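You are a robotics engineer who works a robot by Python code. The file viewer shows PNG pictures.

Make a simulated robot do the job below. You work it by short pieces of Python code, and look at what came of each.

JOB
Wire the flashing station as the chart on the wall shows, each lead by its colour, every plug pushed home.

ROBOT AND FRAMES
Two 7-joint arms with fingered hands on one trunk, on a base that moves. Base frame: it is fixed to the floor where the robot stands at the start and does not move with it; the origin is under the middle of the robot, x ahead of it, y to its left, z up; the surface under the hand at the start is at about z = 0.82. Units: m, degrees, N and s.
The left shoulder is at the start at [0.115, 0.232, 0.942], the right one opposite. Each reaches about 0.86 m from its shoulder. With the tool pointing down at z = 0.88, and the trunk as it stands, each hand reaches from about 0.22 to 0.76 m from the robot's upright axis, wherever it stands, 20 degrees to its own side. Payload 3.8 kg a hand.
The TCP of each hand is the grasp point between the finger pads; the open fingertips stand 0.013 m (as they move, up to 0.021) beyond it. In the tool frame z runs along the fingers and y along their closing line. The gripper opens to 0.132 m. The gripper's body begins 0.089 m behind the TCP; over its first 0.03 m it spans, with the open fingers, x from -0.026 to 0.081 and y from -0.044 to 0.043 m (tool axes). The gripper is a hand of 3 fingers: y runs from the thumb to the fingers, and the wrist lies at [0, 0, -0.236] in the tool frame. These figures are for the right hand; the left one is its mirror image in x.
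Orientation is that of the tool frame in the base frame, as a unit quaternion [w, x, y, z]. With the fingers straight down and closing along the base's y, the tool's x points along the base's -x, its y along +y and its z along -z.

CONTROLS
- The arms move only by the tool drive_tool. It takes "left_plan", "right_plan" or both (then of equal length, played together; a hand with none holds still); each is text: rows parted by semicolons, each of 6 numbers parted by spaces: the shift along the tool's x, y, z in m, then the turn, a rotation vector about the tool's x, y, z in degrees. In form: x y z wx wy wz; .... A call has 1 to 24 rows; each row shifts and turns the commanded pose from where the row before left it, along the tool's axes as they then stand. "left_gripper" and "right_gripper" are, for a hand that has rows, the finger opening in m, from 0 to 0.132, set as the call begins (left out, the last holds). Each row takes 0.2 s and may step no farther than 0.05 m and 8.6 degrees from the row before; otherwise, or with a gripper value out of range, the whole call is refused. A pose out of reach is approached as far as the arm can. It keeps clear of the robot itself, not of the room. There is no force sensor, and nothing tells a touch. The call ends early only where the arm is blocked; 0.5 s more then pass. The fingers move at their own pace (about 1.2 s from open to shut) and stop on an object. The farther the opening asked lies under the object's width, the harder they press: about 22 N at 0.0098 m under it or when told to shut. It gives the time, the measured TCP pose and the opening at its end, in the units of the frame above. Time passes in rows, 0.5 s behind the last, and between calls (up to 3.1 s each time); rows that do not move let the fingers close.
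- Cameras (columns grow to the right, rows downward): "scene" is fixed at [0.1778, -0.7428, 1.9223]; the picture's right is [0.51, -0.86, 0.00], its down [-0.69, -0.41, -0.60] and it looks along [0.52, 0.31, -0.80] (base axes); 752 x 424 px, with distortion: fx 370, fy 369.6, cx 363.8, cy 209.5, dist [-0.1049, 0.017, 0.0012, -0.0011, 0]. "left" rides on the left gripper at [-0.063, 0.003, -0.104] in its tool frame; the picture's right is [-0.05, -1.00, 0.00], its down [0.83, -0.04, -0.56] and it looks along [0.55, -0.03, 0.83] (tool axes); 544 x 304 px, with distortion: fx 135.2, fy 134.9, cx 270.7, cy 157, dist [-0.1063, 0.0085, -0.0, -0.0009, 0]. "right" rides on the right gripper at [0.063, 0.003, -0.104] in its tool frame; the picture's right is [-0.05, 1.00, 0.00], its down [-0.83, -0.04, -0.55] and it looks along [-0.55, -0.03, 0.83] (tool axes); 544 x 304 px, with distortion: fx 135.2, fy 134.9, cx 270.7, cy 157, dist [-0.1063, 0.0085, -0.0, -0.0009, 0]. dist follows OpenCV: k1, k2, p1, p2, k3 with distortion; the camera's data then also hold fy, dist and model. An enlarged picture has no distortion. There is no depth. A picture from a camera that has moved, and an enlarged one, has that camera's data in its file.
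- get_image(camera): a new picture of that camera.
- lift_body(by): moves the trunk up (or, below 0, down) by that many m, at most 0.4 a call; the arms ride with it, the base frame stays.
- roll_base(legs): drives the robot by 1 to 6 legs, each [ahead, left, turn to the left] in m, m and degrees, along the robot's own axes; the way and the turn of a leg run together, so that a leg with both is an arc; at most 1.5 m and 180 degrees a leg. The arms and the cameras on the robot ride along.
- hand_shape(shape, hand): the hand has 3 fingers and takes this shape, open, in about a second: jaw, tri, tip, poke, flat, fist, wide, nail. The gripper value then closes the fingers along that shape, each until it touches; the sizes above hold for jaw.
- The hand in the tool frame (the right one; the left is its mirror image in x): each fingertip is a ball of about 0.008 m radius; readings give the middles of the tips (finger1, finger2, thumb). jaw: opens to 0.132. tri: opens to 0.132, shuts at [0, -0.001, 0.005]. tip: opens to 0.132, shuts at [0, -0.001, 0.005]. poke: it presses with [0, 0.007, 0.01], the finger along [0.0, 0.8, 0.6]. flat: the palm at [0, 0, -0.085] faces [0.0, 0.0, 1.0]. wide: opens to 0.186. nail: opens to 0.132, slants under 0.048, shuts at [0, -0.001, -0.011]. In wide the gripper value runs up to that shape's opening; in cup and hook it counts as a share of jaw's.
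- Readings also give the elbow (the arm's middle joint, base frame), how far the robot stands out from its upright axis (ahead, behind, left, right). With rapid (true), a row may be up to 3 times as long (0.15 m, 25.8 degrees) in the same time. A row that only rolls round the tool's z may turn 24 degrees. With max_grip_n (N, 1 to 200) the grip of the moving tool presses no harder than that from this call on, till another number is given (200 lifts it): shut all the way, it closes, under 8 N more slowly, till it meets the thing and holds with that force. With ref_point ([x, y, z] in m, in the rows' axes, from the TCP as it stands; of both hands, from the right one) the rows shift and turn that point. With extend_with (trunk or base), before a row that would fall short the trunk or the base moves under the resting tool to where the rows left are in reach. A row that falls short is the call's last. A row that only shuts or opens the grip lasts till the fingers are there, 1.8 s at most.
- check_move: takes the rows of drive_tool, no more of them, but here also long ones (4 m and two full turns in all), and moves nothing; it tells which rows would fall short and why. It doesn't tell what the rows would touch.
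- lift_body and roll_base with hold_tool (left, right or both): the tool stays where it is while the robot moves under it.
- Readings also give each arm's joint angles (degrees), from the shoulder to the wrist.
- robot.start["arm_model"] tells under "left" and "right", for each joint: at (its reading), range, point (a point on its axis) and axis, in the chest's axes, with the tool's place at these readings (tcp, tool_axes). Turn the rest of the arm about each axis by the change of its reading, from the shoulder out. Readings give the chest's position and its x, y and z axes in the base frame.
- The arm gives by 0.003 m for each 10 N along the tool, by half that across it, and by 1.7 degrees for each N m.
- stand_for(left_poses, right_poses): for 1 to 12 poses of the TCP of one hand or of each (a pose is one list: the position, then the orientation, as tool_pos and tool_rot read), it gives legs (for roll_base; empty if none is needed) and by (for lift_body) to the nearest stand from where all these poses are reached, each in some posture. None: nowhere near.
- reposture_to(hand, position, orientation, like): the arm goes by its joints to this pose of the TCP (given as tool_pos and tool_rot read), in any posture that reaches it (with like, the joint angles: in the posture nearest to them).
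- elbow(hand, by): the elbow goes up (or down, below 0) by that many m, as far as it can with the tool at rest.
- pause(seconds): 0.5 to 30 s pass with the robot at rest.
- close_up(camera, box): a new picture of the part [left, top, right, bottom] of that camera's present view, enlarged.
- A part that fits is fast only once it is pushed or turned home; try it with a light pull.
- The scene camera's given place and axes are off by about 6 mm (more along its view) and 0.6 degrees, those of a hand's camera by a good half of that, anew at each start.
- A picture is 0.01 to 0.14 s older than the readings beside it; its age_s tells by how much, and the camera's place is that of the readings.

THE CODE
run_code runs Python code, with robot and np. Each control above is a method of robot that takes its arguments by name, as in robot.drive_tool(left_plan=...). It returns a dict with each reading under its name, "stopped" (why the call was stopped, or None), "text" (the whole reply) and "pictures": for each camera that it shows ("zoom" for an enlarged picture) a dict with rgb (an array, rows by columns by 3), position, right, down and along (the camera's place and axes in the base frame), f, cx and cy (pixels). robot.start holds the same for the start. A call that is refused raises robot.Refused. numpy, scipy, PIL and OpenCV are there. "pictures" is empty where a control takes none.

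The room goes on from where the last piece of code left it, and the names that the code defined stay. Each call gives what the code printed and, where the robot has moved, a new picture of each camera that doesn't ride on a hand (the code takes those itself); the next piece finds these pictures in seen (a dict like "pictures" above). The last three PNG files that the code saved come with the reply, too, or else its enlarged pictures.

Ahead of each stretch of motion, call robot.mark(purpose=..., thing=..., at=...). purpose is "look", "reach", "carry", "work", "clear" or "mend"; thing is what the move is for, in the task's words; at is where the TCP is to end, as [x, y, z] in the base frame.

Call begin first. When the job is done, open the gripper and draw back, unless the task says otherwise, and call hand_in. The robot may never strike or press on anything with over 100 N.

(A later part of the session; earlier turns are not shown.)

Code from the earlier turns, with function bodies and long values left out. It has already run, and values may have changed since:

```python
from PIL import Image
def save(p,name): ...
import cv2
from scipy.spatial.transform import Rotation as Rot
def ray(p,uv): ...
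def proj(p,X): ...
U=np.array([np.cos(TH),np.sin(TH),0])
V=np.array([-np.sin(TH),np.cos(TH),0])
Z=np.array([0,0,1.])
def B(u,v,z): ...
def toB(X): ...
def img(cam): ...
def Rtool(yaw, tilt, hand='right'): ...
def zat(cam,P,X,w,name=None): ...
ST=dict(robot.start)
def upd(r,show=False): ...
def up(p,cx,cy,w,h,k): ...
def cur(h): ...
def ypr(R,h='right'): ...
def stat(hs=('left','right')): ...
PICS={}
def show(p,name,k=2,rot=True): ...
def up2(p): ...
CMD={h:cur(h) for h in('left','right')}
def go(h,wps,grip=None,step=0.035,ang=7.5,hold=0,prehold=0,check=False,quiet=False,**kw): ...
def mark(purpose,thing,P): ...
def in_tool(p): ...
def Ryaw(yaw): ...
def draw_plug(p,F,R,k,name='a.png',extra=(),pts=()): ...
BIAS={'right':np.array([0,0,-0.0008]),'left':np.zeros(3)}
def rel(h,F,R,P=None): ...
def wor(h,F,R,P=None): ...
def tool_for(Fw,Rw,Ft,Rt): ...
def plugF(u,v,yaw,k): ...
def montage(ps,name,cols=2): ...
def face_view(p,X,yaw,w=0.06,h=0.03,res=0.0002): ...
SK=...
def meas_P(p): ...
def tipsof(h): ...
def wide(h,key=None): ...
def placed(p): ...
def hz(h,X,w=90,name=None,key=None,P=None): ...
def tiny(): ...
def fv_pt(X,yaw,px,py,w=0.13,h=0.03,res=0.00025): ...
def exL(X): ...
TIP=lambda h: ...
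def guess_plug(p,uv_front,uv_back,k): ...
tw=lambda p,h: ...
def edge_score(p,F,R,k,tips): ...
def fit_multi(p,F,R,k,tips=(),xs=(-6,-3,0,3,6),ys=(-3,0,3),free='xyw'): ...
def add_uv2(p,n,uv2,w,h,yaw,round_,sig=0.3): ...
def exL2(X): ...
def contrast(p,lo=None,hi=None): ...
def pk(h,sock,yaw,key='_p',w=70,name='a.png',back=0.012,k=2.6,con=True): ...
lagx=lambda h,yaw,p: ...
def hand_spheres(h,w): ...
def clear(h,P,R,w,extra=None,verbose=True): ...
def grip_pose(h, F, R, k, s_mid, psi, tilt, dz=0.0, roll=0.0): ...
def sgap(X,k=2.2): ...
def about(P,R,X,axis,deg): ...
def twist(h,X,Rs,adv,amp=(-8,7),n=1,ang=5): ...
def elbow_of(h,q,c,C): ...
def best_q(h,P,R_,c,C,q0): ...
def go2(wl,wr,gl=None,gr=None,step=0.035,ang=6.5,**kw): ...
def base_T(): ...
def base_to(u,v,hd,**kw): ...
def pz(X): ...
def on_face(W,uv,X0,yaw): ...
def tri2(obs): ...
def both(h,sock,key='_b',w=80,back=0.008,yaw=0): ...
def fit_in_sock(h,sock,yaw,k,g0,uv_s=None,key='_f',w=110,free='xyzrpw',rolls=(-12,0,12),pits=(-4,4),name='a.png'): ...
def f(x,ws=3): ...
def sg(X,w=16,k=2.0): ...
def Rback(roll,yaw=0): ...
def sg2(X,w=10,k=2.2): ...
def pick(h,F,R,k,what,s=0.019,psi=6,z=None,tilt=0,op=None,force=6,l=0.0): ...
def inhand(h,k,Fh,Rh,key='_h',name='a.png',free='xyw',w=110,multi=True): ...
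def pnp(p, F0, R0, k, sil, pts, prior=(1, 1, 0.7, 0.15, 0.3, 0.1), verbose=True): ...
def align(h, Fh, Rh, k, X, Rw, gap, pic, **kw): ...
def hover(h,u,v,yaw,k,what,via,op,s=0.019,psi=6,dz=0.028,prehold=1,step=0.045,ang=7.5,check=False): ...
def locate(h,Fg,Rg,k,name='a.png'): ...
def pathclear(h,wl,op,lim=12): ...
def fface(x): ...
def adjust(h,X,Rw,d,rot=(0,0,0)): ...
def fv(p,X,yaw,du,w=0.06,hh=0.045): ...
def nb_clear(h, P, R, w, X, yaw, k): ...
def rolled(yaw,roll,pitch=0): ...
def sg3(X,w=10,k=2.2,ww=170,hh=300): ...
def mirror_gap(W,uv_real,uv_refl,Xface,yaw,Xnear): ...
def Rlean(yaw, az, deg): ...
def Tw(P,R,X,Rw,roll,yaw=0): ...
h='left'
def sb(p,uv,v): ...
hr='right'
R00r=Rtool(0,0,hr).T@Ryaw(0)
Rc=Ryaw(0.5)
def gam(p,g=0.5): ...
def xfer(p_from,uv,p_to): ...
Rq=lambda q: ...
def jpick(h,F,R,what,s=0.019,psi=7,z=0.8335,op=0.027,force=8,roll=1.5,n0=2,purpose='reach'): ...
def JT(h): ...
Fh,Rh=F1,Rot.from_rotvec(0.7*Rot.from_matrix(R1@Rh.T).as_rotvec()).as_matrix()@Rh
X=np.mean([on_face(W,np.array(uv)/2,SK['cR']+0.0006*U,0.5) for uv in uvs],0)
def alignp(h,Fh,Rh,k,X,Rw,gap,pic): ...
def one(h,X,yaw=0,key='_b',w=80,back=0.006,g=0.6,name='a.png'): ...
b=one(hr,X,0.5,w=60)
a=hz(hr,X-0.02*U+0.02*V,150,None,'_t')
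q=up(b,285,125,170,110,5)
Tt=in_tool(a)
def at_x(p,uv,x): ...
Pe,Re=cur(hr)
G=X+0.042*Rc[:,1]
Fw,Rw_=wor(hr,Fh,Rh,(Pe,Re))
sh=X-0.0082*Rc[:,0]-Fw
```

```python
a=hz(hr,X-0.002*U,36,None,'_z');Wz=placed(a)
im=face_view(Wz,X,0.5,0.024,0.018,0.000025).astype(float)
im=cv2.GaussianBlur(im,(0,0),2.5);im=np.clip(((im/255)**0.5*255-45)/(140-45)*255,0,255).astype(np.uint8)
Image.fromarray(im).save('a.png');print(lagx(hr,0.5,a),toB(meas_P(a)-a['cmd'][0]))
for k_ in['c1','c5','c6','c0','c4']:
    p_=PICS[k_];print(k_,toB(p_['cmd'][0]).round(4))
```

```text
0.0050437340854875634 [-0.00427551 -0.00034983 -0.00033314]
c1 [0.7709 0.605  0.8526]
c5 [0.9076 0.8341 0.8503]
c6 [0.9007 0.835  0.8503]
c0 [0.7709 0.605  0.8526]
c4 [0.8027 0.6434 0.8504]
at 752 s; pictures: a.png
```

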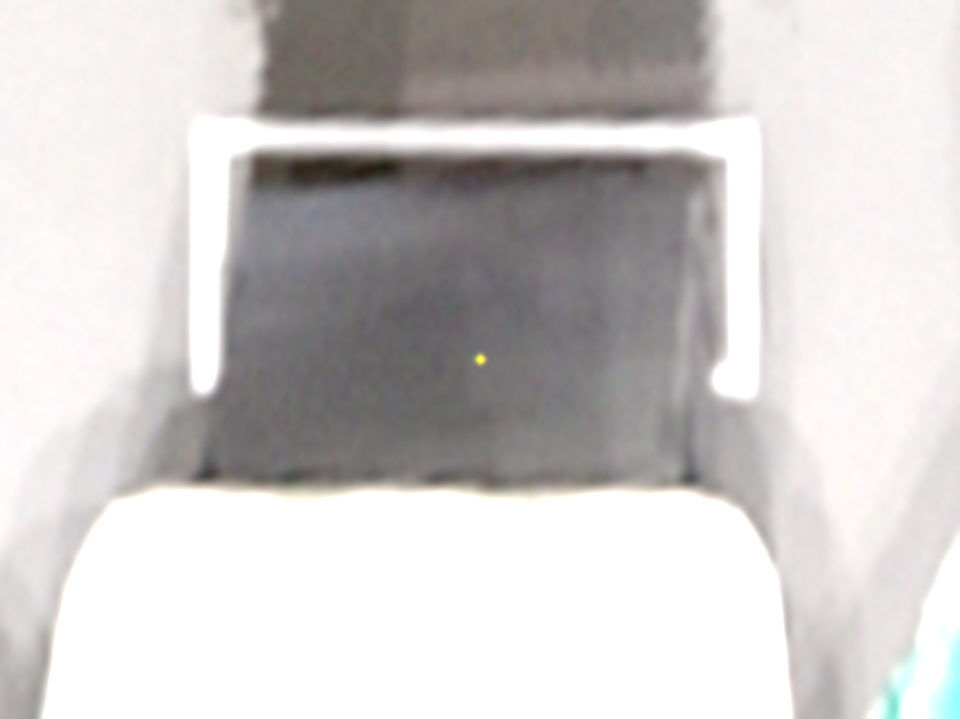

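```python
P0,R0=CMD[hr];P0=P0-0.001*Rc[:,0]
wps=[]
for ro,ya,dv,dz in[(-3,0,0,-0.7),(0,-2,-0.5,0),(3,0,0,0.5),(0,2,0.5,0),(0,0,0,-0.2)]:
    P_,R_=Tw(P0+Rc@np.array([0,dv,dz])*1e-3,R0,X,Rc,ro,ya);wps.append((P_,R_))
go(hr,wps,ang=5)
b=one(hr,X,0.5,w=60)
```

```text
right [0.7943 0.5644 0.8668] [12.28  1.86  1.39] w 0.01 q [130, 6, -84, 66, 101, -82, -7]
   off cmd mm [-4.7 -1.6 -0.4] deg [ 0.23 -0.32  0.34]
lag 4.4 [-4.2 -1.5 -0.6] [[11.4, 8.3, 4.5], [-11.5, 12.5, 6.3], [-0.2, -15.6, 3.8]]
at 757 s; pictures: scene, a.png
```

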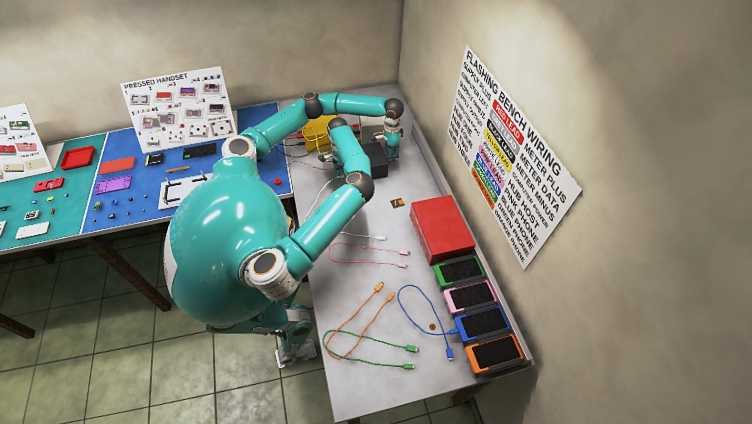

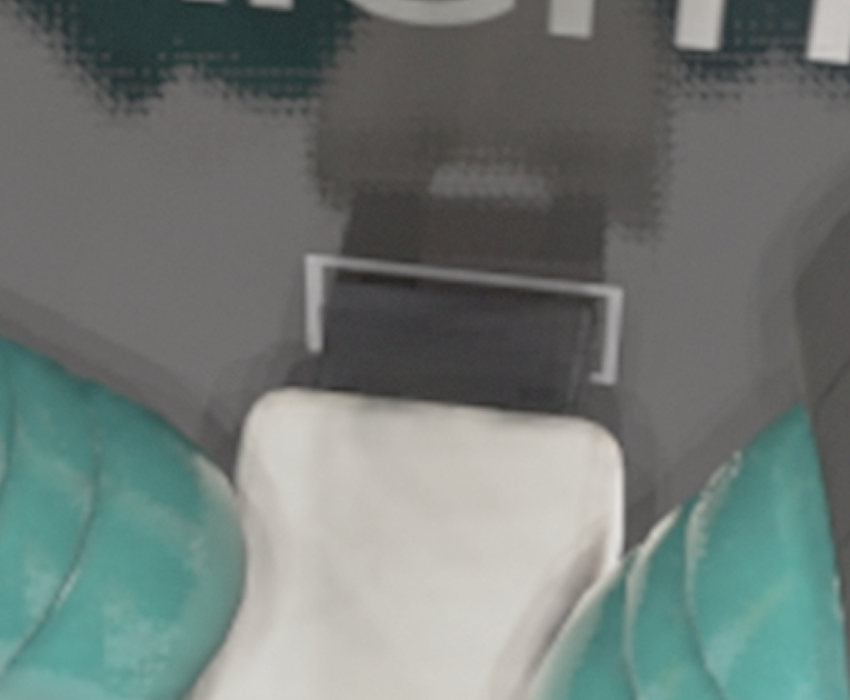

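```python
ims=[gam(PICS[k_],0.7) for k_ in['gA','c0','c1','_g']]
montage([up(p_,272,152,544,304,1.3) for p_ in ims],'a.png')
for k_ in['gA','c0','c1','_g']:print(k_,toB(PICS[k_]['cmd'][0]).round(4))
sc=img('scene')
montage([up(zat('scene',sc,B(u_,v_,0.825),20),376,212,240,240,2) for u_,v_ in[(0.97,-0.17),(0.872,-0.122),(0.835,0.105),(0.95,0.2)]],'b.png',cols=4)
```

```text
gA [1.0324 0.5453 0.847 ]
c0 [0.7709 0.605  0.8526]
c1 [0.7709 0.605  0.8526]
_g [0.755  0.495  0.8667]
at 762 s; pictures: a.png, b.png
```

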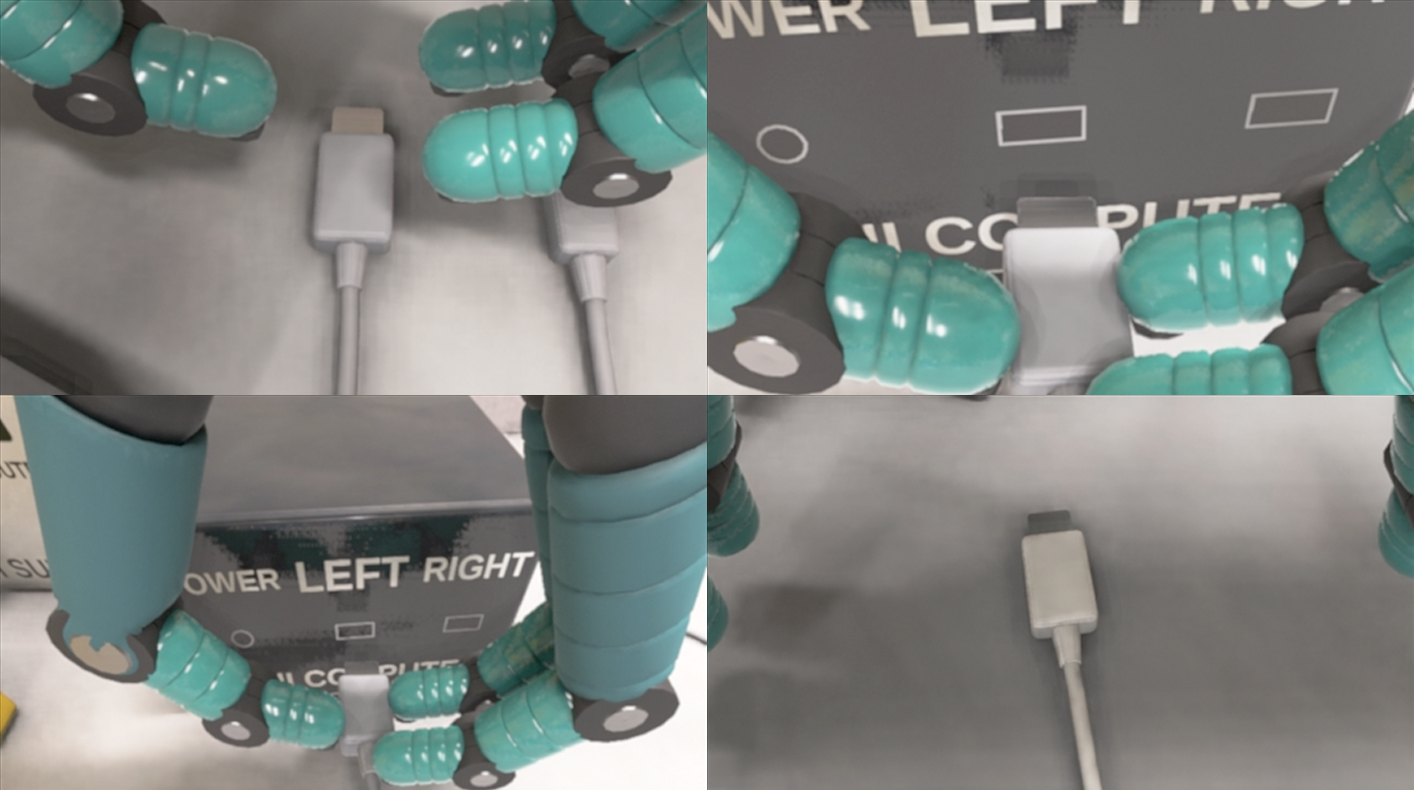

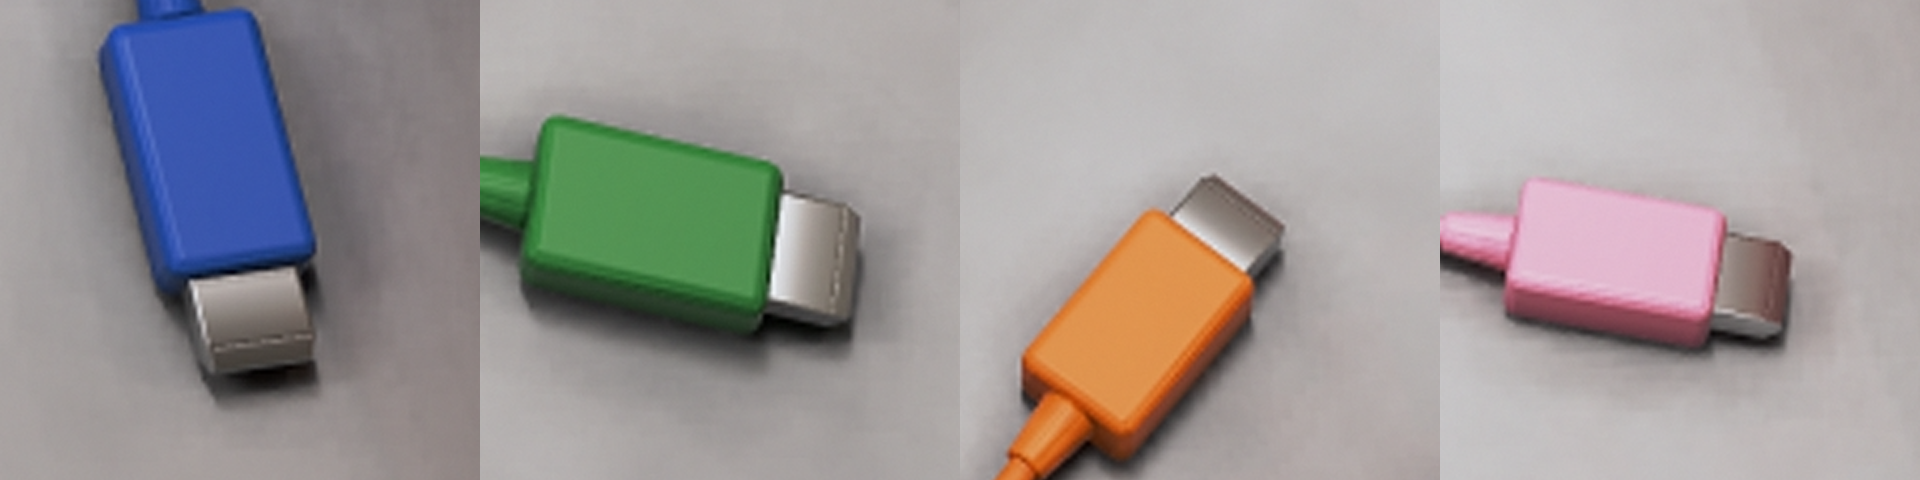

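```python
go(hr,[],grip=0.0,hold=1,max_grip_n=18,quiet=True)
go(hr,[adjust(hr,X,Rc,(3.0,0,0.0))],step=0.0015)
b=one(hr,X,0.5,w=70,back=0.01);stat([h])
```

```text
right [0.7958 0.5649 0.8666] [12.38  1.35  1.48] w 0.0094 q [130, 6, -84, 66, 102, -82, -7]
   off cmd mm [-6.2 -1.1 -0.6] deg [0.21 0.19 0.46]
lag 6.4 [-6.5 -1.7 -1.9] [[11.4, 8.3, 4.5], [-11.5, 12.5, 6.3], [-0.3, -14.6, 4.0]]
left [0.9914 0.588  0.887 ] [ 0.22  0.   -0.  ] w 0.0 q [107, 54, -65, 71, 89, -97, -58]
at 767 s; pictures: scene, a.png
```

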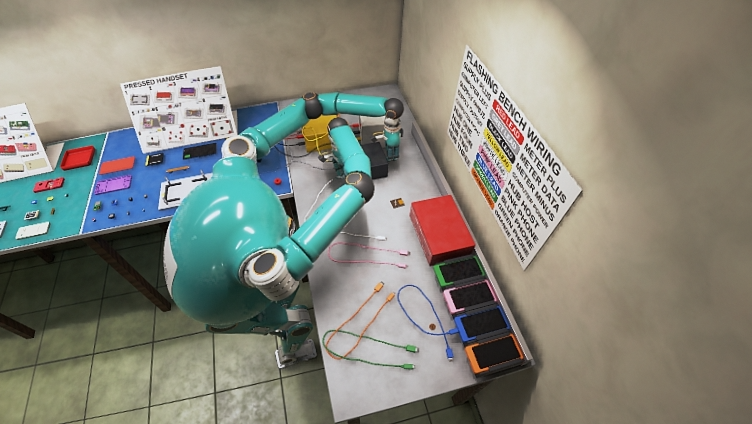

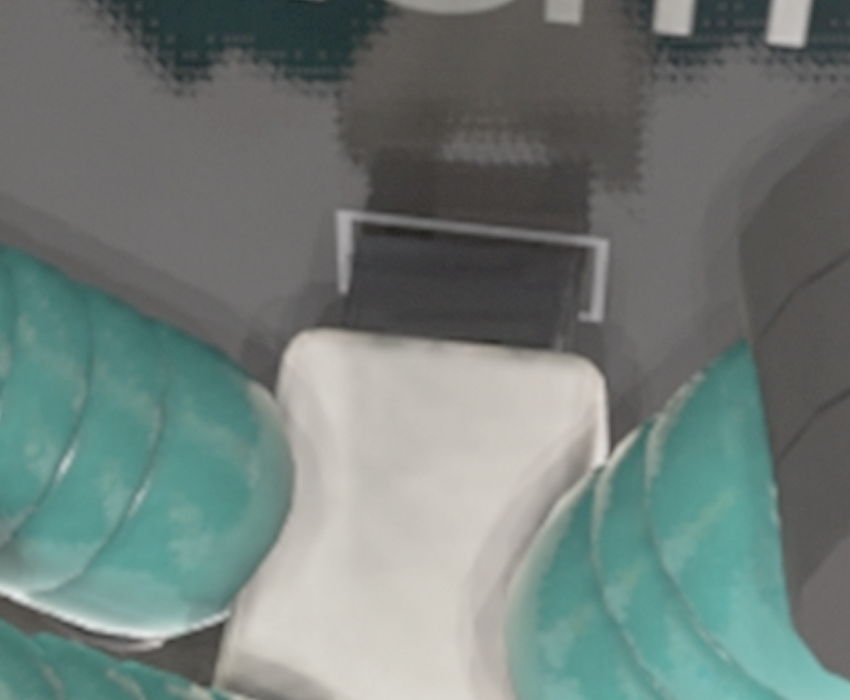

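```python
go(hr,[adjust(hr,X,Rc,(-5.2,0,0.0))],step=0.003,quiet=True)
go(hr,[adjust(hr,X+0.003*U-0.002*Z*0,Rc,(0,0,0),rot=(3.5,0,2.0))],step=0.003)
a=hz(hr,X-0.002*U,36,None,'_z')
def fview(a,X,yaw,name='a.png',lo=45,hi=140,w=0.024,hh=0.018):
    im=face_view(placed(a),X,yaw,w,hh,w/960).astype(float)
    im=cv2.GaussianBlur(im,(0,0),2.5);im=np.clip(((im/255)**0.5*255-lo)/(hi-lo)*255,0,255).astype(np.uint8)
    if name:Image.fromarray(im).save(name)
    return im
fview(a,X,0.5);print(lagx(hr,0.5,a),np.round(np.array(ST[hr+'_fingertips'])*1e3,1).tolist())
```

```text
right [0.7923 0.563  0.8678] [14.47  2.44  4.96] w 0.0083 q [129, 10, -83, 72, 100, -78, -6]
   off cmd mm [-4.5 -1.5  0.5] deg [ 0.34 -0.1   0.49]
0.004885122811550802 [[11.5, 4.5, 2.5], [-12.0, 9.4, 4.8], [-0.1, -9.1, 1.2]]
at 772 s; pictures: scene, a.png
```

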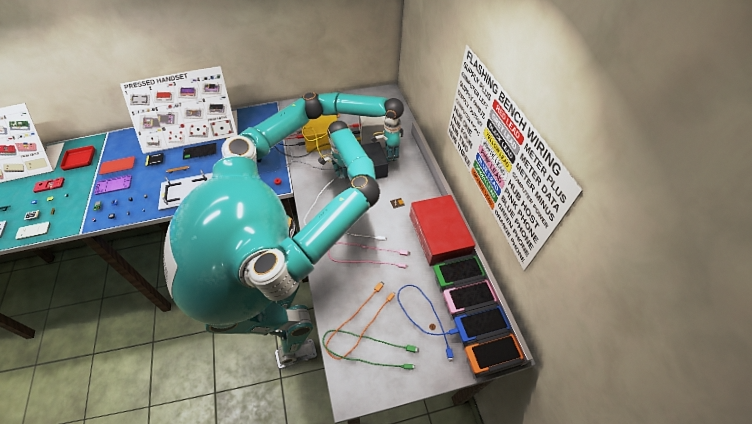

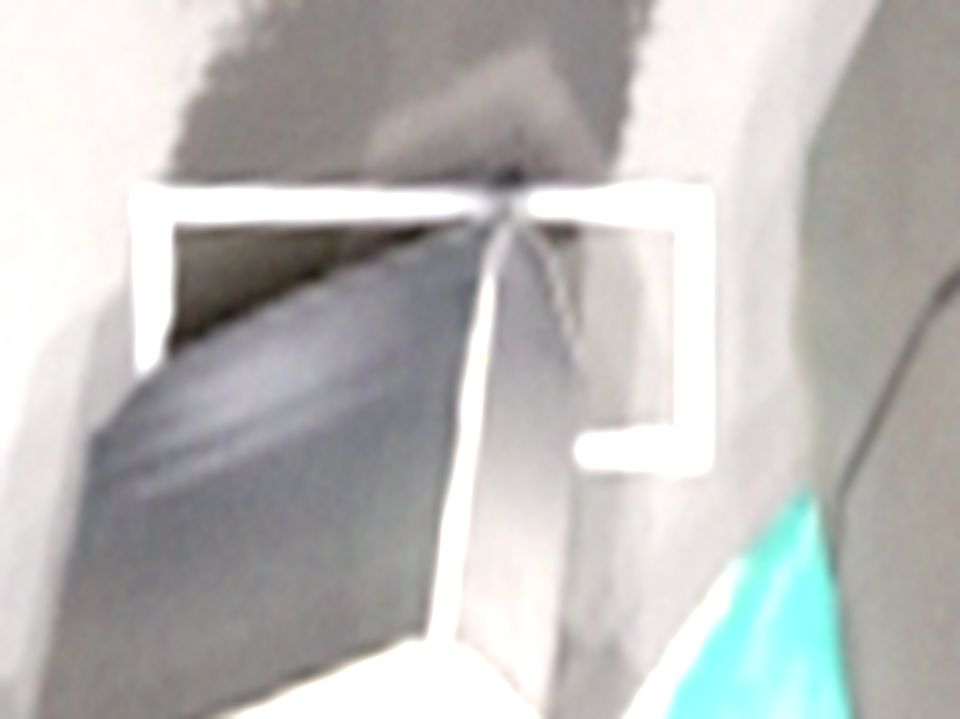

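```python
a=hz(hr,JT(hr),120,None,'_h');show(gam(a,0.7),'a.png',rot=False)
r=upd(robot.get_image(camera='right')) if False else None
print(ST[hr+'_gripper_width'],np.round(np.array(ST[hr+'_fingertips'])*1e3,1).tolist(),toB(meas_P(a)-a['cmd'][0]))
```

```text
0.0083 [[11.5, 4.5, 2.5], [-12.0, 9.4, 4.8], [-0.1, -9.1, 1.2]] [-0.00527897 -0.00149881 -0.00028007]
at 775 s; pictures: a.png
```

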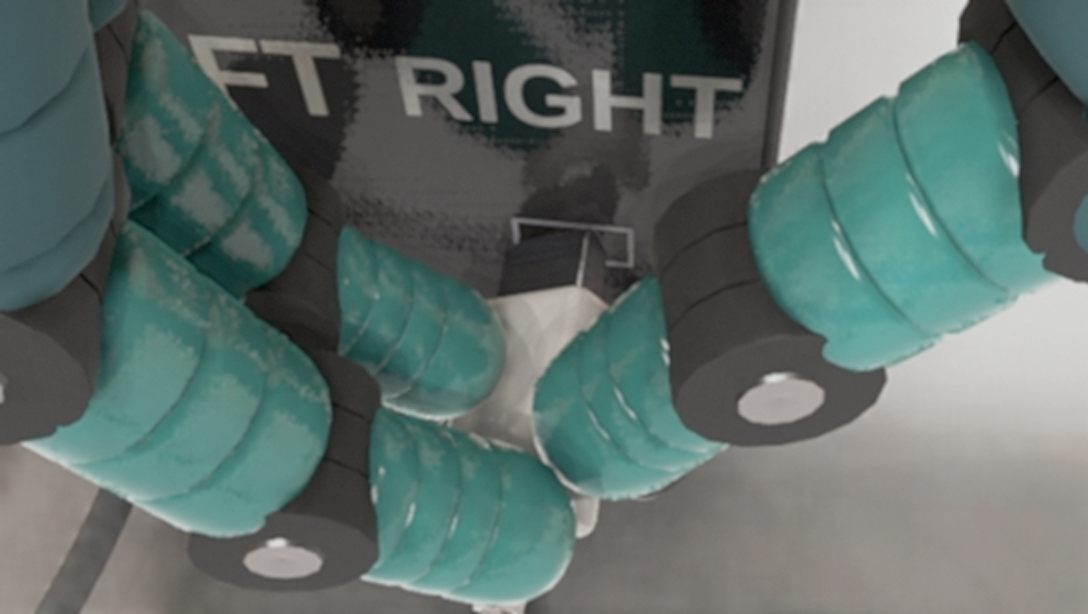

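```python
P0,R0=CMD[hr];Pd=B(0.758,0.520,0.847)
mark('mend','white lead, big plug (slipped in the grip; set down)',Pd)
go(hr,[(P0-0.018*U-0.004*V-0.004*Z,R0),(Pd,Rtool(20,0,hr))],step=0.022,max_grip_n=8)
a=hz(hr,JT(hr)-0.01*Z+0.015*U,200,None,'_h');show(gam(a,0.7),'a.png',rot=False)
print(np.round(np.array(ST[hr+'_fingertips'])*1e3,1).tolist())
```

```text
right [0.7568 0.5186 0.8456] [20.21 -0.05  0.22] w 0.0068 q [129, 13, -85, 84, 101, -79, -4]
   off cmd mm [-1.2 -1.4 -1.4] deg [0.19 0.12 0.21]
[[11.8, 4.2, 2.4], [-12.2, 10.1, 6.1], [0.2, -10.4, 1.5]]
at 778 s; pictures: scene, a.png
```

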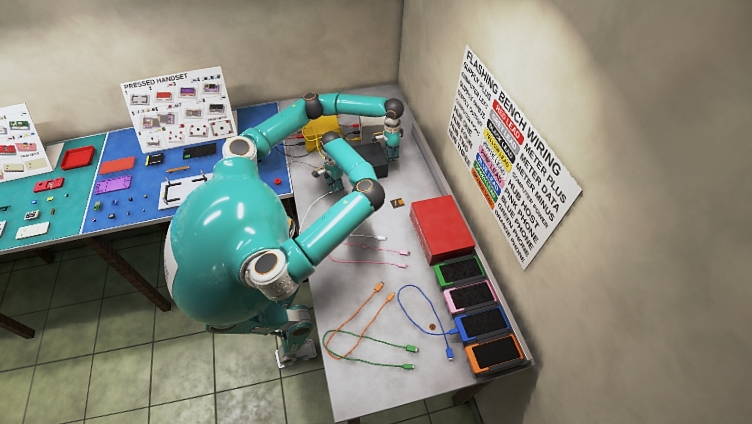

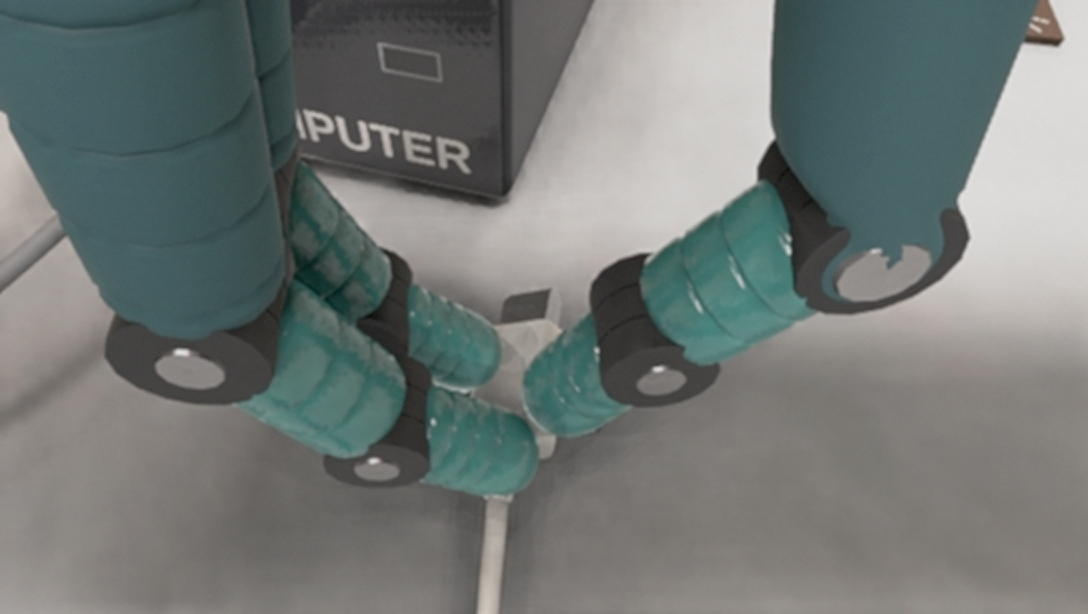

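```python
Pd=B(0.756,0.515,0.843)
go(hr,[(Pd,Rtool(22,0,hr))],step=0.01,quiet=True)
go(hr,[(Pd+0.003*Z,Rtool(22,0,hr)),(Pd+0.014*Z,Rtool(22,0,hr))],grip=0.034,prehold=1,step=0.012)
F,R=locate(hr,plugF(0.766,0.518,18,'A'),Ryaw(18),'A')
```

```text
right [0.7556 0.5128 0.8561] [2.218e+01 1.100e-01 2.000e-02] w 0.034 q [129, 14, -84, 86, 101, -80, -5]
   off cmd mm [-0.4 -2.2 -0.9] deg [ 0.06 -0.1   0.18]
score 4.97 fit {'x': np.float64(0.01), 'y': np.float64(0.0), 'w': np.float64(0.04)} n 81 rms 0.66
[0.7792 0.5289 0.825 ] 32.7
at 784 s; pictures: scene, a.png
```

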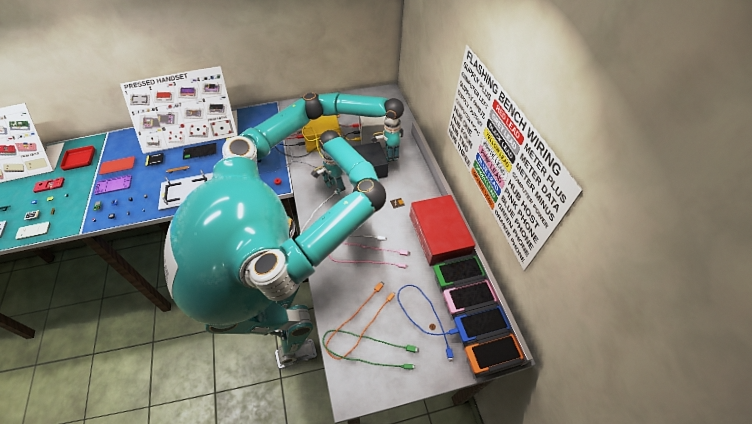

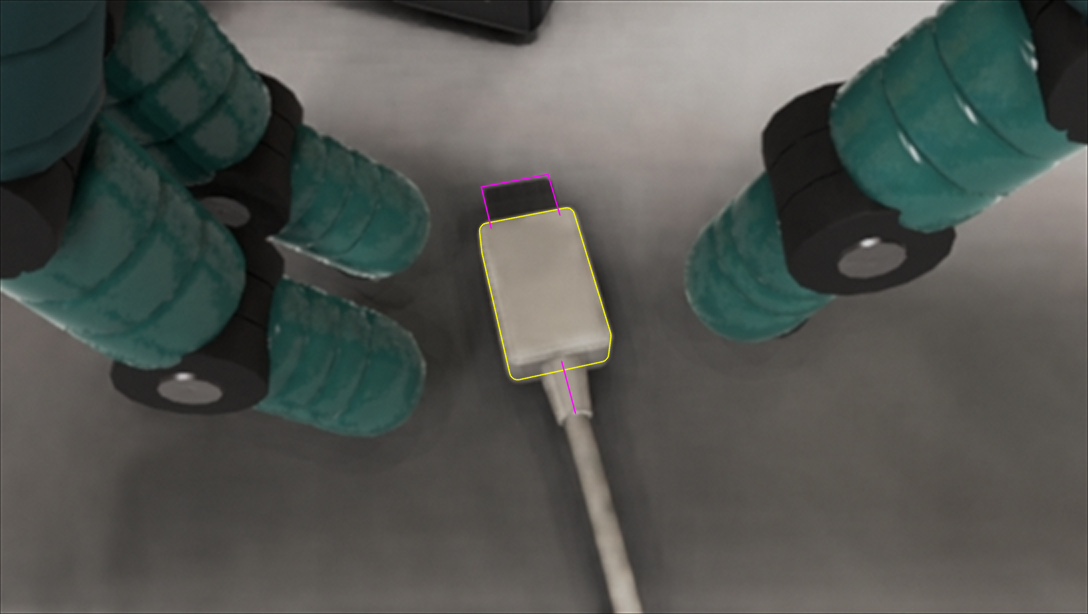

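```python
F=F-0.0004*R[:,0]
jpick(hr,F,R,'white lead, big plug',s=0.015,psi=3,z=0.834,n0=0,op=0.028,force=8,roll=1.0)
Fh,Rh=rel(hr,F,R);print((Fh*1e3).round(1))
P0,R0=CMD[hr]
mark('carry','white lead, big plug to COMPUTER RIGHT',SK['cR']-0.035*U+0.008*Z)
go(hr,[(P0+0.016*Z,R0)],step=0.008)
def inh(h,k,Fh,Rh,name='a.png',w=110,g=0.7):
    a=hz(h,JT(h),w,None,'_h');T=in_tool(a)
    F1,R1=fit_multi(T,Fh,Rh,k,tips=tipsof(h),xs=(-2,0,2),ys=(-1.5,1.5),free='xyw')
    print('in hand',(F1*1e3).round(1),'rpw',Rot.from_matrix((Rtool(0,0,h).T@Ryaw(0)).T@R1).as_rotvec(degrees=True).round(1),np.round(np.array(ST[h+'_fingertips'])*1e3,1).tolist())
    draw_plug(up2(gam(T,g)),F1,R1,k,name);return F1,R1
Fh,Rh=inh(hr,'A',np.array([Fh[0],Fh[1],0.007]),Rh)
```

```text
right [0.7655 0.5192 0.8333] [35.98  0.15  0.93] w 0.0292 q [127, 13, -86, 83, 99, -79, -21]
   off cmd mm [-0.7 -1.4 -0.7] deg [ 0.   -0.12  0.29]
right [0.766  0.5186 0.8354] [35.97  0.05  0.81] w 0.014 q [127, 13, -86, 83, 99, -79, -21]
   off cmd mm [-0.2 -2.   1.4] deg [-0.16 -0.11  0.28]
[[12.0, 14.1, 5.2], [-12.2, 13.2, 5.3], [0.6, -16.0, 4.3]]
[-15.   -0.9   8.2]
right [0.7653 0.5187 0.8493] [3.598e+01 3.000e-02 1.040e+00] w 0.0136 q [128, 14, -84, 83, 100, -80, -21]
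   off cmd mm [-0.9 -1.9 -0.7] deg [0.02 0.04 0.29]
score 4.94 fit {'x': np.float64(0.0), 'y': np.float64(0.0), 'w': np.float64(0.13)} n 45 rms 0.54
in hand [-13.   -0.1   7. ] rpw [-1.   0.1 -0. ] [[12.0, 14.1, 5.2], [-12.2, 13.2, 5.3], [-0.1, -14.4, 3.2]]
at 790 s; pictures: scene, a.png
```

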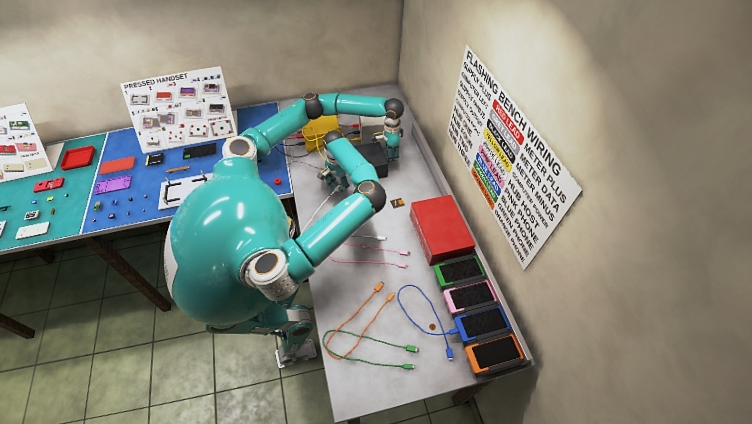

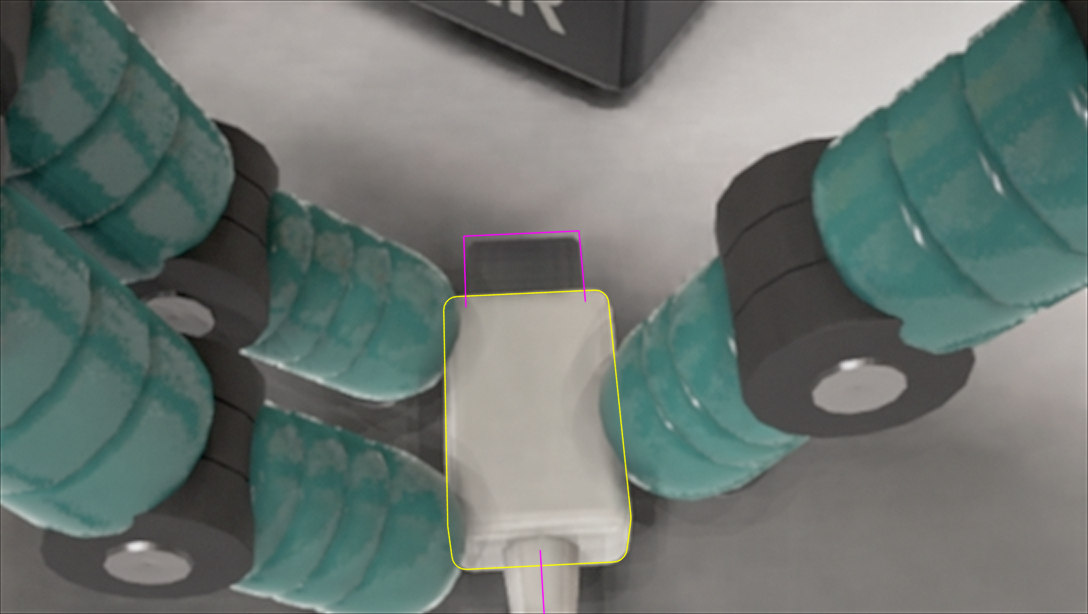

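```python
Pt,Rt=tool_for(X-(0.009+0.007)*Rc[:,0],Rc,Fh,Rh);print(toB(Pt),ypr(Rt,hr))
wr=[(B(0.778,0.545,0.865),Rtool(16,0,hr)),(Pt-BIAS[hr]-0.004*U,Rt),(Pt-BIAS[hr],Rt)]
go(hr,wr,step=0.02)
a=hz(hr,JT(hr)+0.003*U,100,None,'_h');W=placed(a);T=in_tool(a)
show(gam(a,0.6),'a.png',rot=False)
print(np.round(np.array(ST[hr+'_fingertips'])*1e3,1).tolist(),toB(meas_P(a)-a['cmd'][0]))
for pt in[(9,5.6,1.8),(9,-5.6,1.8),(-35.2,0,0)]:print(proj(T,Fh+Rh@np.array(pt)*1e-3)*2)
```

```text
[0.79443813 0.56392335 0.86702821] [0.5324983  0.05234921 0.9986294 ]
right [0.7926 0.5627 0.8685] [0.58 0.3  1.37] w 0.0144 q [132, 7, -85, 66, 104, -81, 4]
   off cmd mm [-1.8 -1.2  0.7] deg [ 0.37 -0.25  0.04]
[[12.0, 14.1, 5.2], [-12.2, 13.2, 5.3], [-0.7, -15.7, 4.3]] [-8.51387035e-04 -1.85416052e-03  1.10572380e-06]
[477.66500368 243.89880255]
[596.37901156 238.48310364]
[564.59086566 701.33204274]
at 796 s; pictures: scene, a.png
```

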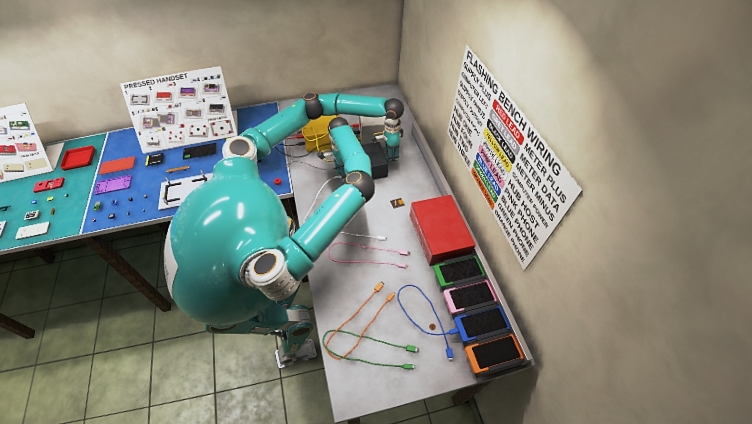

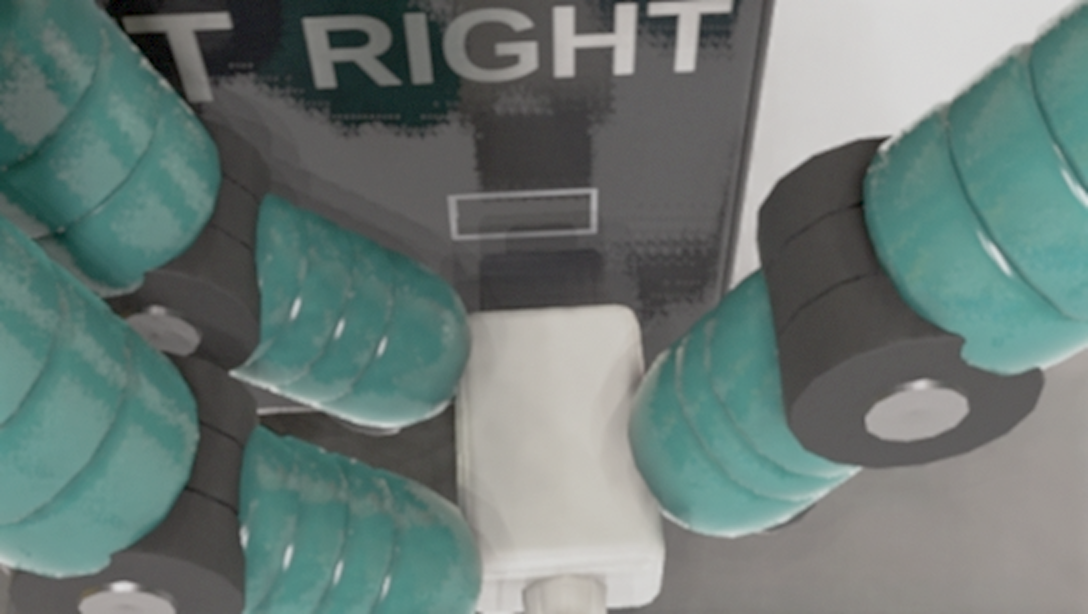

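```python
a2=hz(hr,JT(hr)-0.012*U,100,None,'_h2');T2=in_tool(a2);show(gam(a2,0.8),'b.png',rot=False)
sil=np.array([(500,311),(600,306),(457,440),(457,480),(641,340),(664,540),(630,606)])/2
pts=[((9,5.6,1.8),(480/2,253/2)),((9,-5.6,1.8),(600/2,248.5/2))]
F1,R1=pnp(T,Fh,Rh,'A',sil,pts)
print((F1*1e3).round(1),Rot.from_matrix(R00r.T@R1).as_rotvec(degrees=True).round(1))
uvs=[(448,195),(597,188),(597.5,233.5),(452,240.5)]
for du in(-0.002,0,0.002):
    cs=[on_face(W,np.array(uv)/2,X+du*U,0.5) for uv in uvs];print(du,toB(np.mean(cs,0)).round(4),round(np.linalg.norm(cs[0]-cs[1])*1e3,2),round(np.linalg.norm(cs[2]-cs[3])*1e3,2),round(toB(cs[0]-cs[3])[2]*1e3,2),round(toB(cs[0]-cs[1])[2]*1e3,2))
Fw,Rw_=wor(hr,F1,R1,a['cmd']);print('nose',toB(Fw+0.009*Rw_[:,0]).round(4),Rot.from_matrix(Rc.T@Rw_).as_rotvec(degrees=True).round(1))
print(proj(T2,F1+R1@np.array([-.0352,0,0]))*2)
```

```text
pnp [-1.  -0.3  0.6  0.7  5.1  0.1] rms 0.47
[-11.9  -0.3   6.4] [-0.3  5.1  0. ]
-0.002 [0.8214 0.5654 0.8598] 14.22 14.48 7.0 -0.01
0 [0.8234 0.5654 0.8573] 14.54 14.8 7.16 -0.01
0.002 [0.8254 0.5654 0.8548] 14.86 15.13 7.32 -0.01
nose [0.8153 0.564  0.8599] [1.  5.  0.3]
[560.53215246 548.85921693]
at 798 s; pictures: b.png
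```

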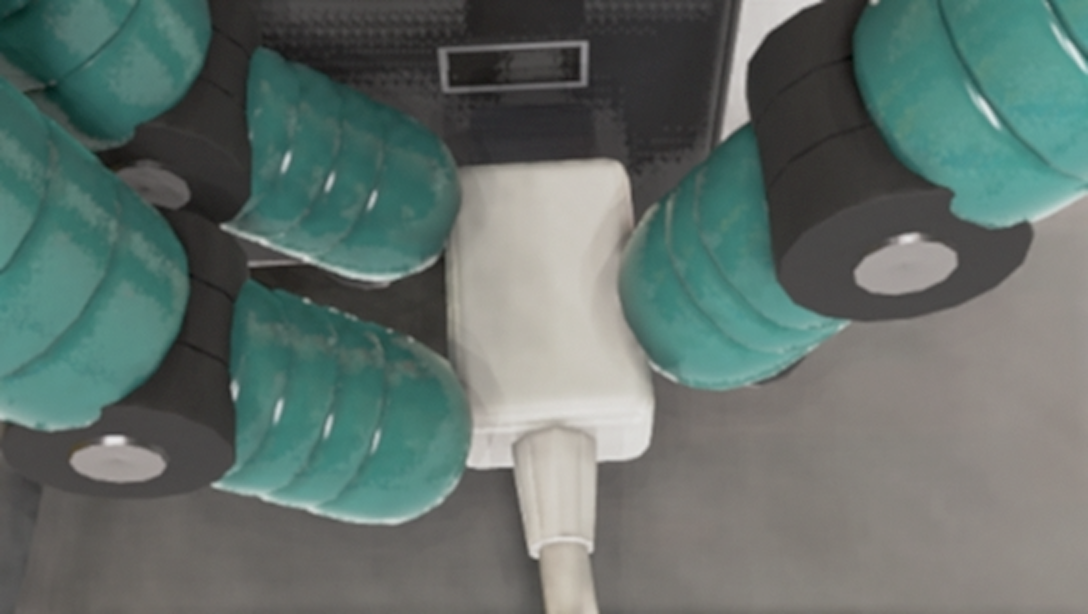

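```python
g0=PICS['_g'];W0=placed(g0);q=up(W0,272,150,130,170,4);save(gam(q,0.7),'a.png');print(q['rgb'].shape)
q2=up(T2,272,170,150,250,2.8);save(contrast(gam(q2,0.6)),'b.png')
```

```text
(680, 520, 3)
at 798 s; pictures: a.png, b.png
```

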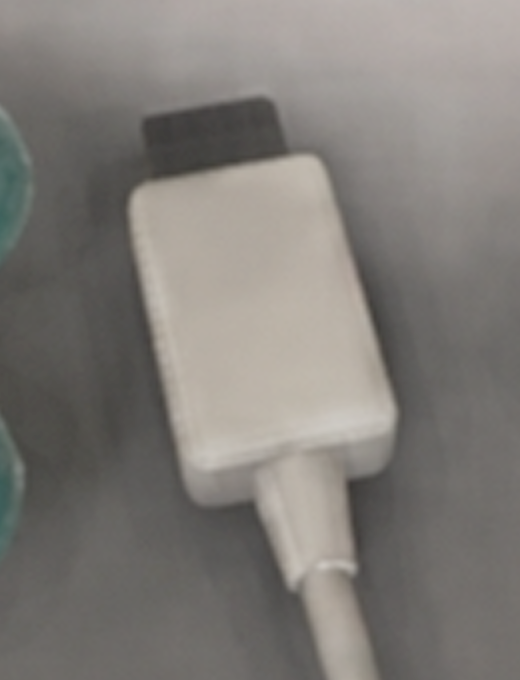

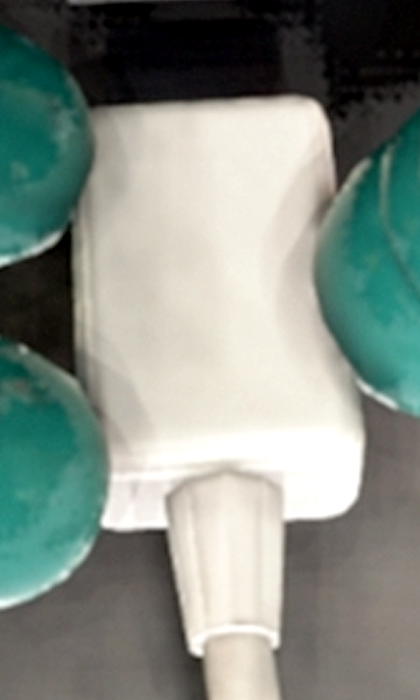

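```python
sil0=np.array([(180,178),(280,156),(133,240),(178,440),(337,195),(392,385),(230,505),(365,477)])
pts0=[((9,5.6,1.8),(143,118)),((9,-5.6,1.8),(272,93)),((-35.2,0,0),(324,584))]
Fq,Rq_=pnp(q,F,R,'A',sil0,pts0);print(toB(Fq).round(4),Rot.from_matrix(R.T@Rq_).as_rotvec(degrees=True).round(1))
pts=[((9,5.6,1.8),(480/2,253/2)),((9,-5.6,1.8),(600/2,248.5/2)),((-35.2,0,0),xfer(T2,(562,554),T))]
F1,R1=pnp(T,Fh,Rh,'A',sil,pts)
print((F1*1e3).round(1),Rot.from_matrix(R00r.T@R1).as_rotvec(degrees=True).round(1))
```

```text
pnp [-2.9  0.2  4.3 -1.4  3.1 -1.1] rms 1.02
[0.7763 0.5273 0.8293] [-1.4  3.1 -1.1]
pnp [-1.2 -0.3  0.8  0.1  4.3  0.3] rms 0.66
[-11.8  -0.3   6.2] [-0.9  4.4  0.2]
at 798 s; pictures: none, as the robot has not moved
```

```python
X=np.mean([on_face(W,np.array(uv)/2,B(0.8216,0.565,0.86),0.5) for uv in uvs],0);SK['cR']=X
Fw,Rw_=wor(hr,F1,R1,a['cmd']);tip=Fw+Rw_@np.array([.009,0,.0018]);d_=Rc.T@(X+0.0015*Z-0.0012*Rc[:,0]-tip)*1e3;print(d_.round(1))
mark('work','white lead, big plug into COMPUTER RIGHT',X-0.018*U+0.007*Z)
go(hr,[adjust(hr,tip,Rc,d_,rot=(0,-1.2,-0.3))],step=0.012)
a=hz(hr,X-0.002*U,40,None,'_z');fview(a,X,0.5);print(lagx(hr,0.5,a),np.round(np.array(ST[hr+'_fingertips'])*1e3,1).tolist())
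```

```text
[ 5.1  1.4 -1. ]
right [0.7977 0.5652 0.8668] [0.74 1.05 1.05] w 0.0144 q [132, 6, -85, 65, 103, -82, 4]
   off cmd mm [-1.7 -0.3  0.4] deg [0.05 0.2  0.49]
0.002006174740731199 [[12.0, 14.1, 5.2], [-12.2, 13.2, 5.3], [-0.7, -15.7, 4.3]]
at 801 s; pictures: scene, a.png
```

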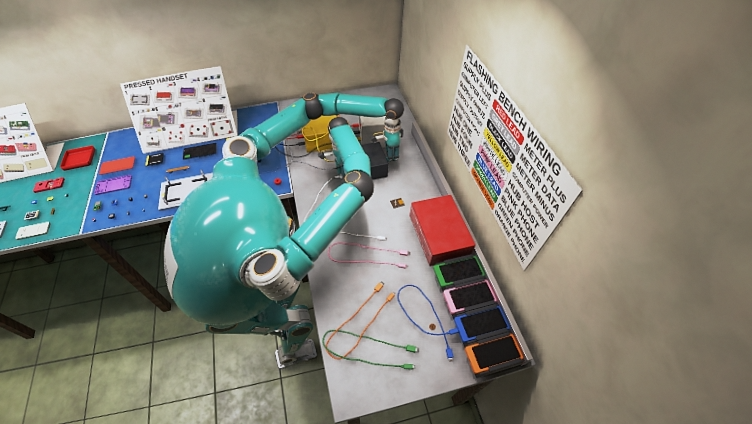

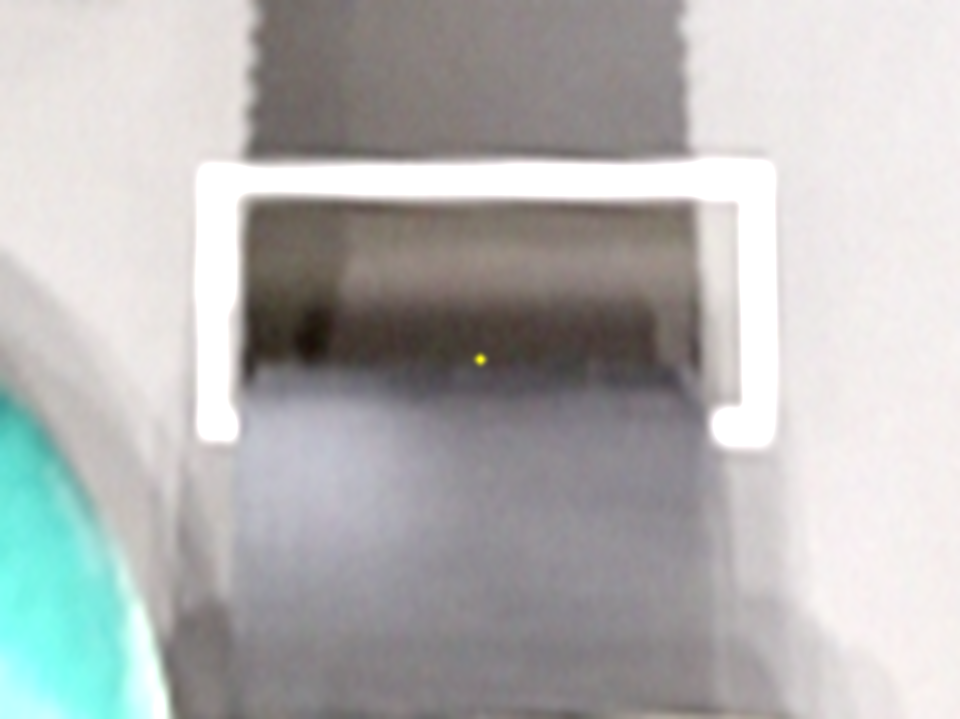

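```python
b=one(hr,X,0.5,w=80,g=0.55)
```

```text
lag 2.0 [-2.2 -1.4  0.6] [[12.0, 14.1, 5.2], [-12.2, 13.2, 5.3], [-0.7, -15.7, 4.3]]
at 804 s; pictures: a.png
```

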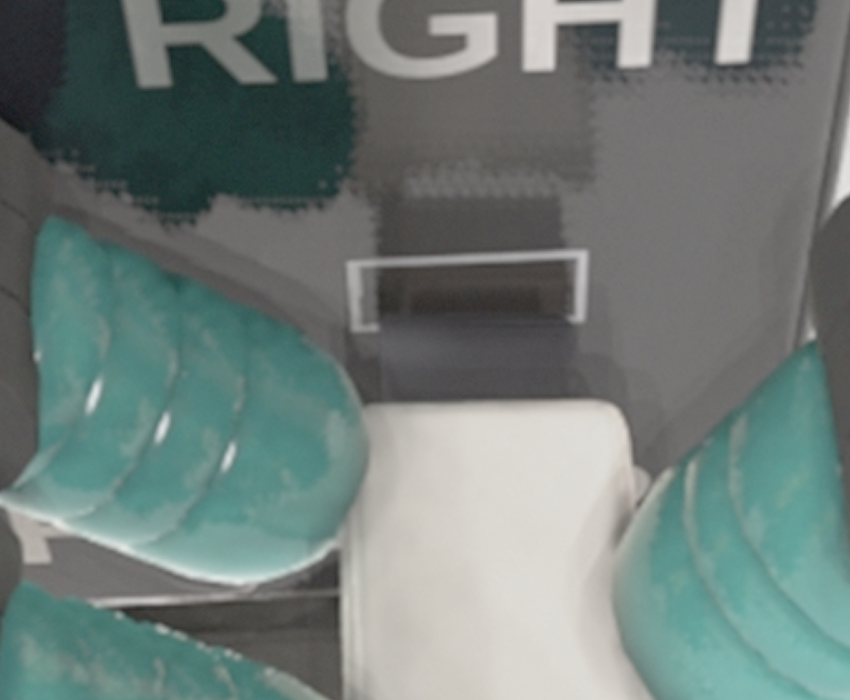

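```python
go(hr,[adjust(hr,X,Rc,(3.5,-0.15,0.25))],step=0.002)
a=hz(hr,X-0.002*U,40,None,'_z');fview(a,X,0.5,'b.png')
b=one(hr,X,0.5,w=80,g=0.55)
```

```text
right [0.7987 0.5639 0.866 ] [0.48 1.16 1.1 ] w 0.0142 q [132, 6, -85, 65, 103, -82, 4]
   off cmd mm [-4.2 -1.4 -0.6] deg [0.1  0.1  0.23]
lag 4.5 [-4.7 -0.5 -1.3] [[12.1, 14.3, 4.1], [-12.2, 13.2, 5.3], [-0.7, -15.7, 4.3]]
at 810 s; pictures: scene, b.png, a.png
```

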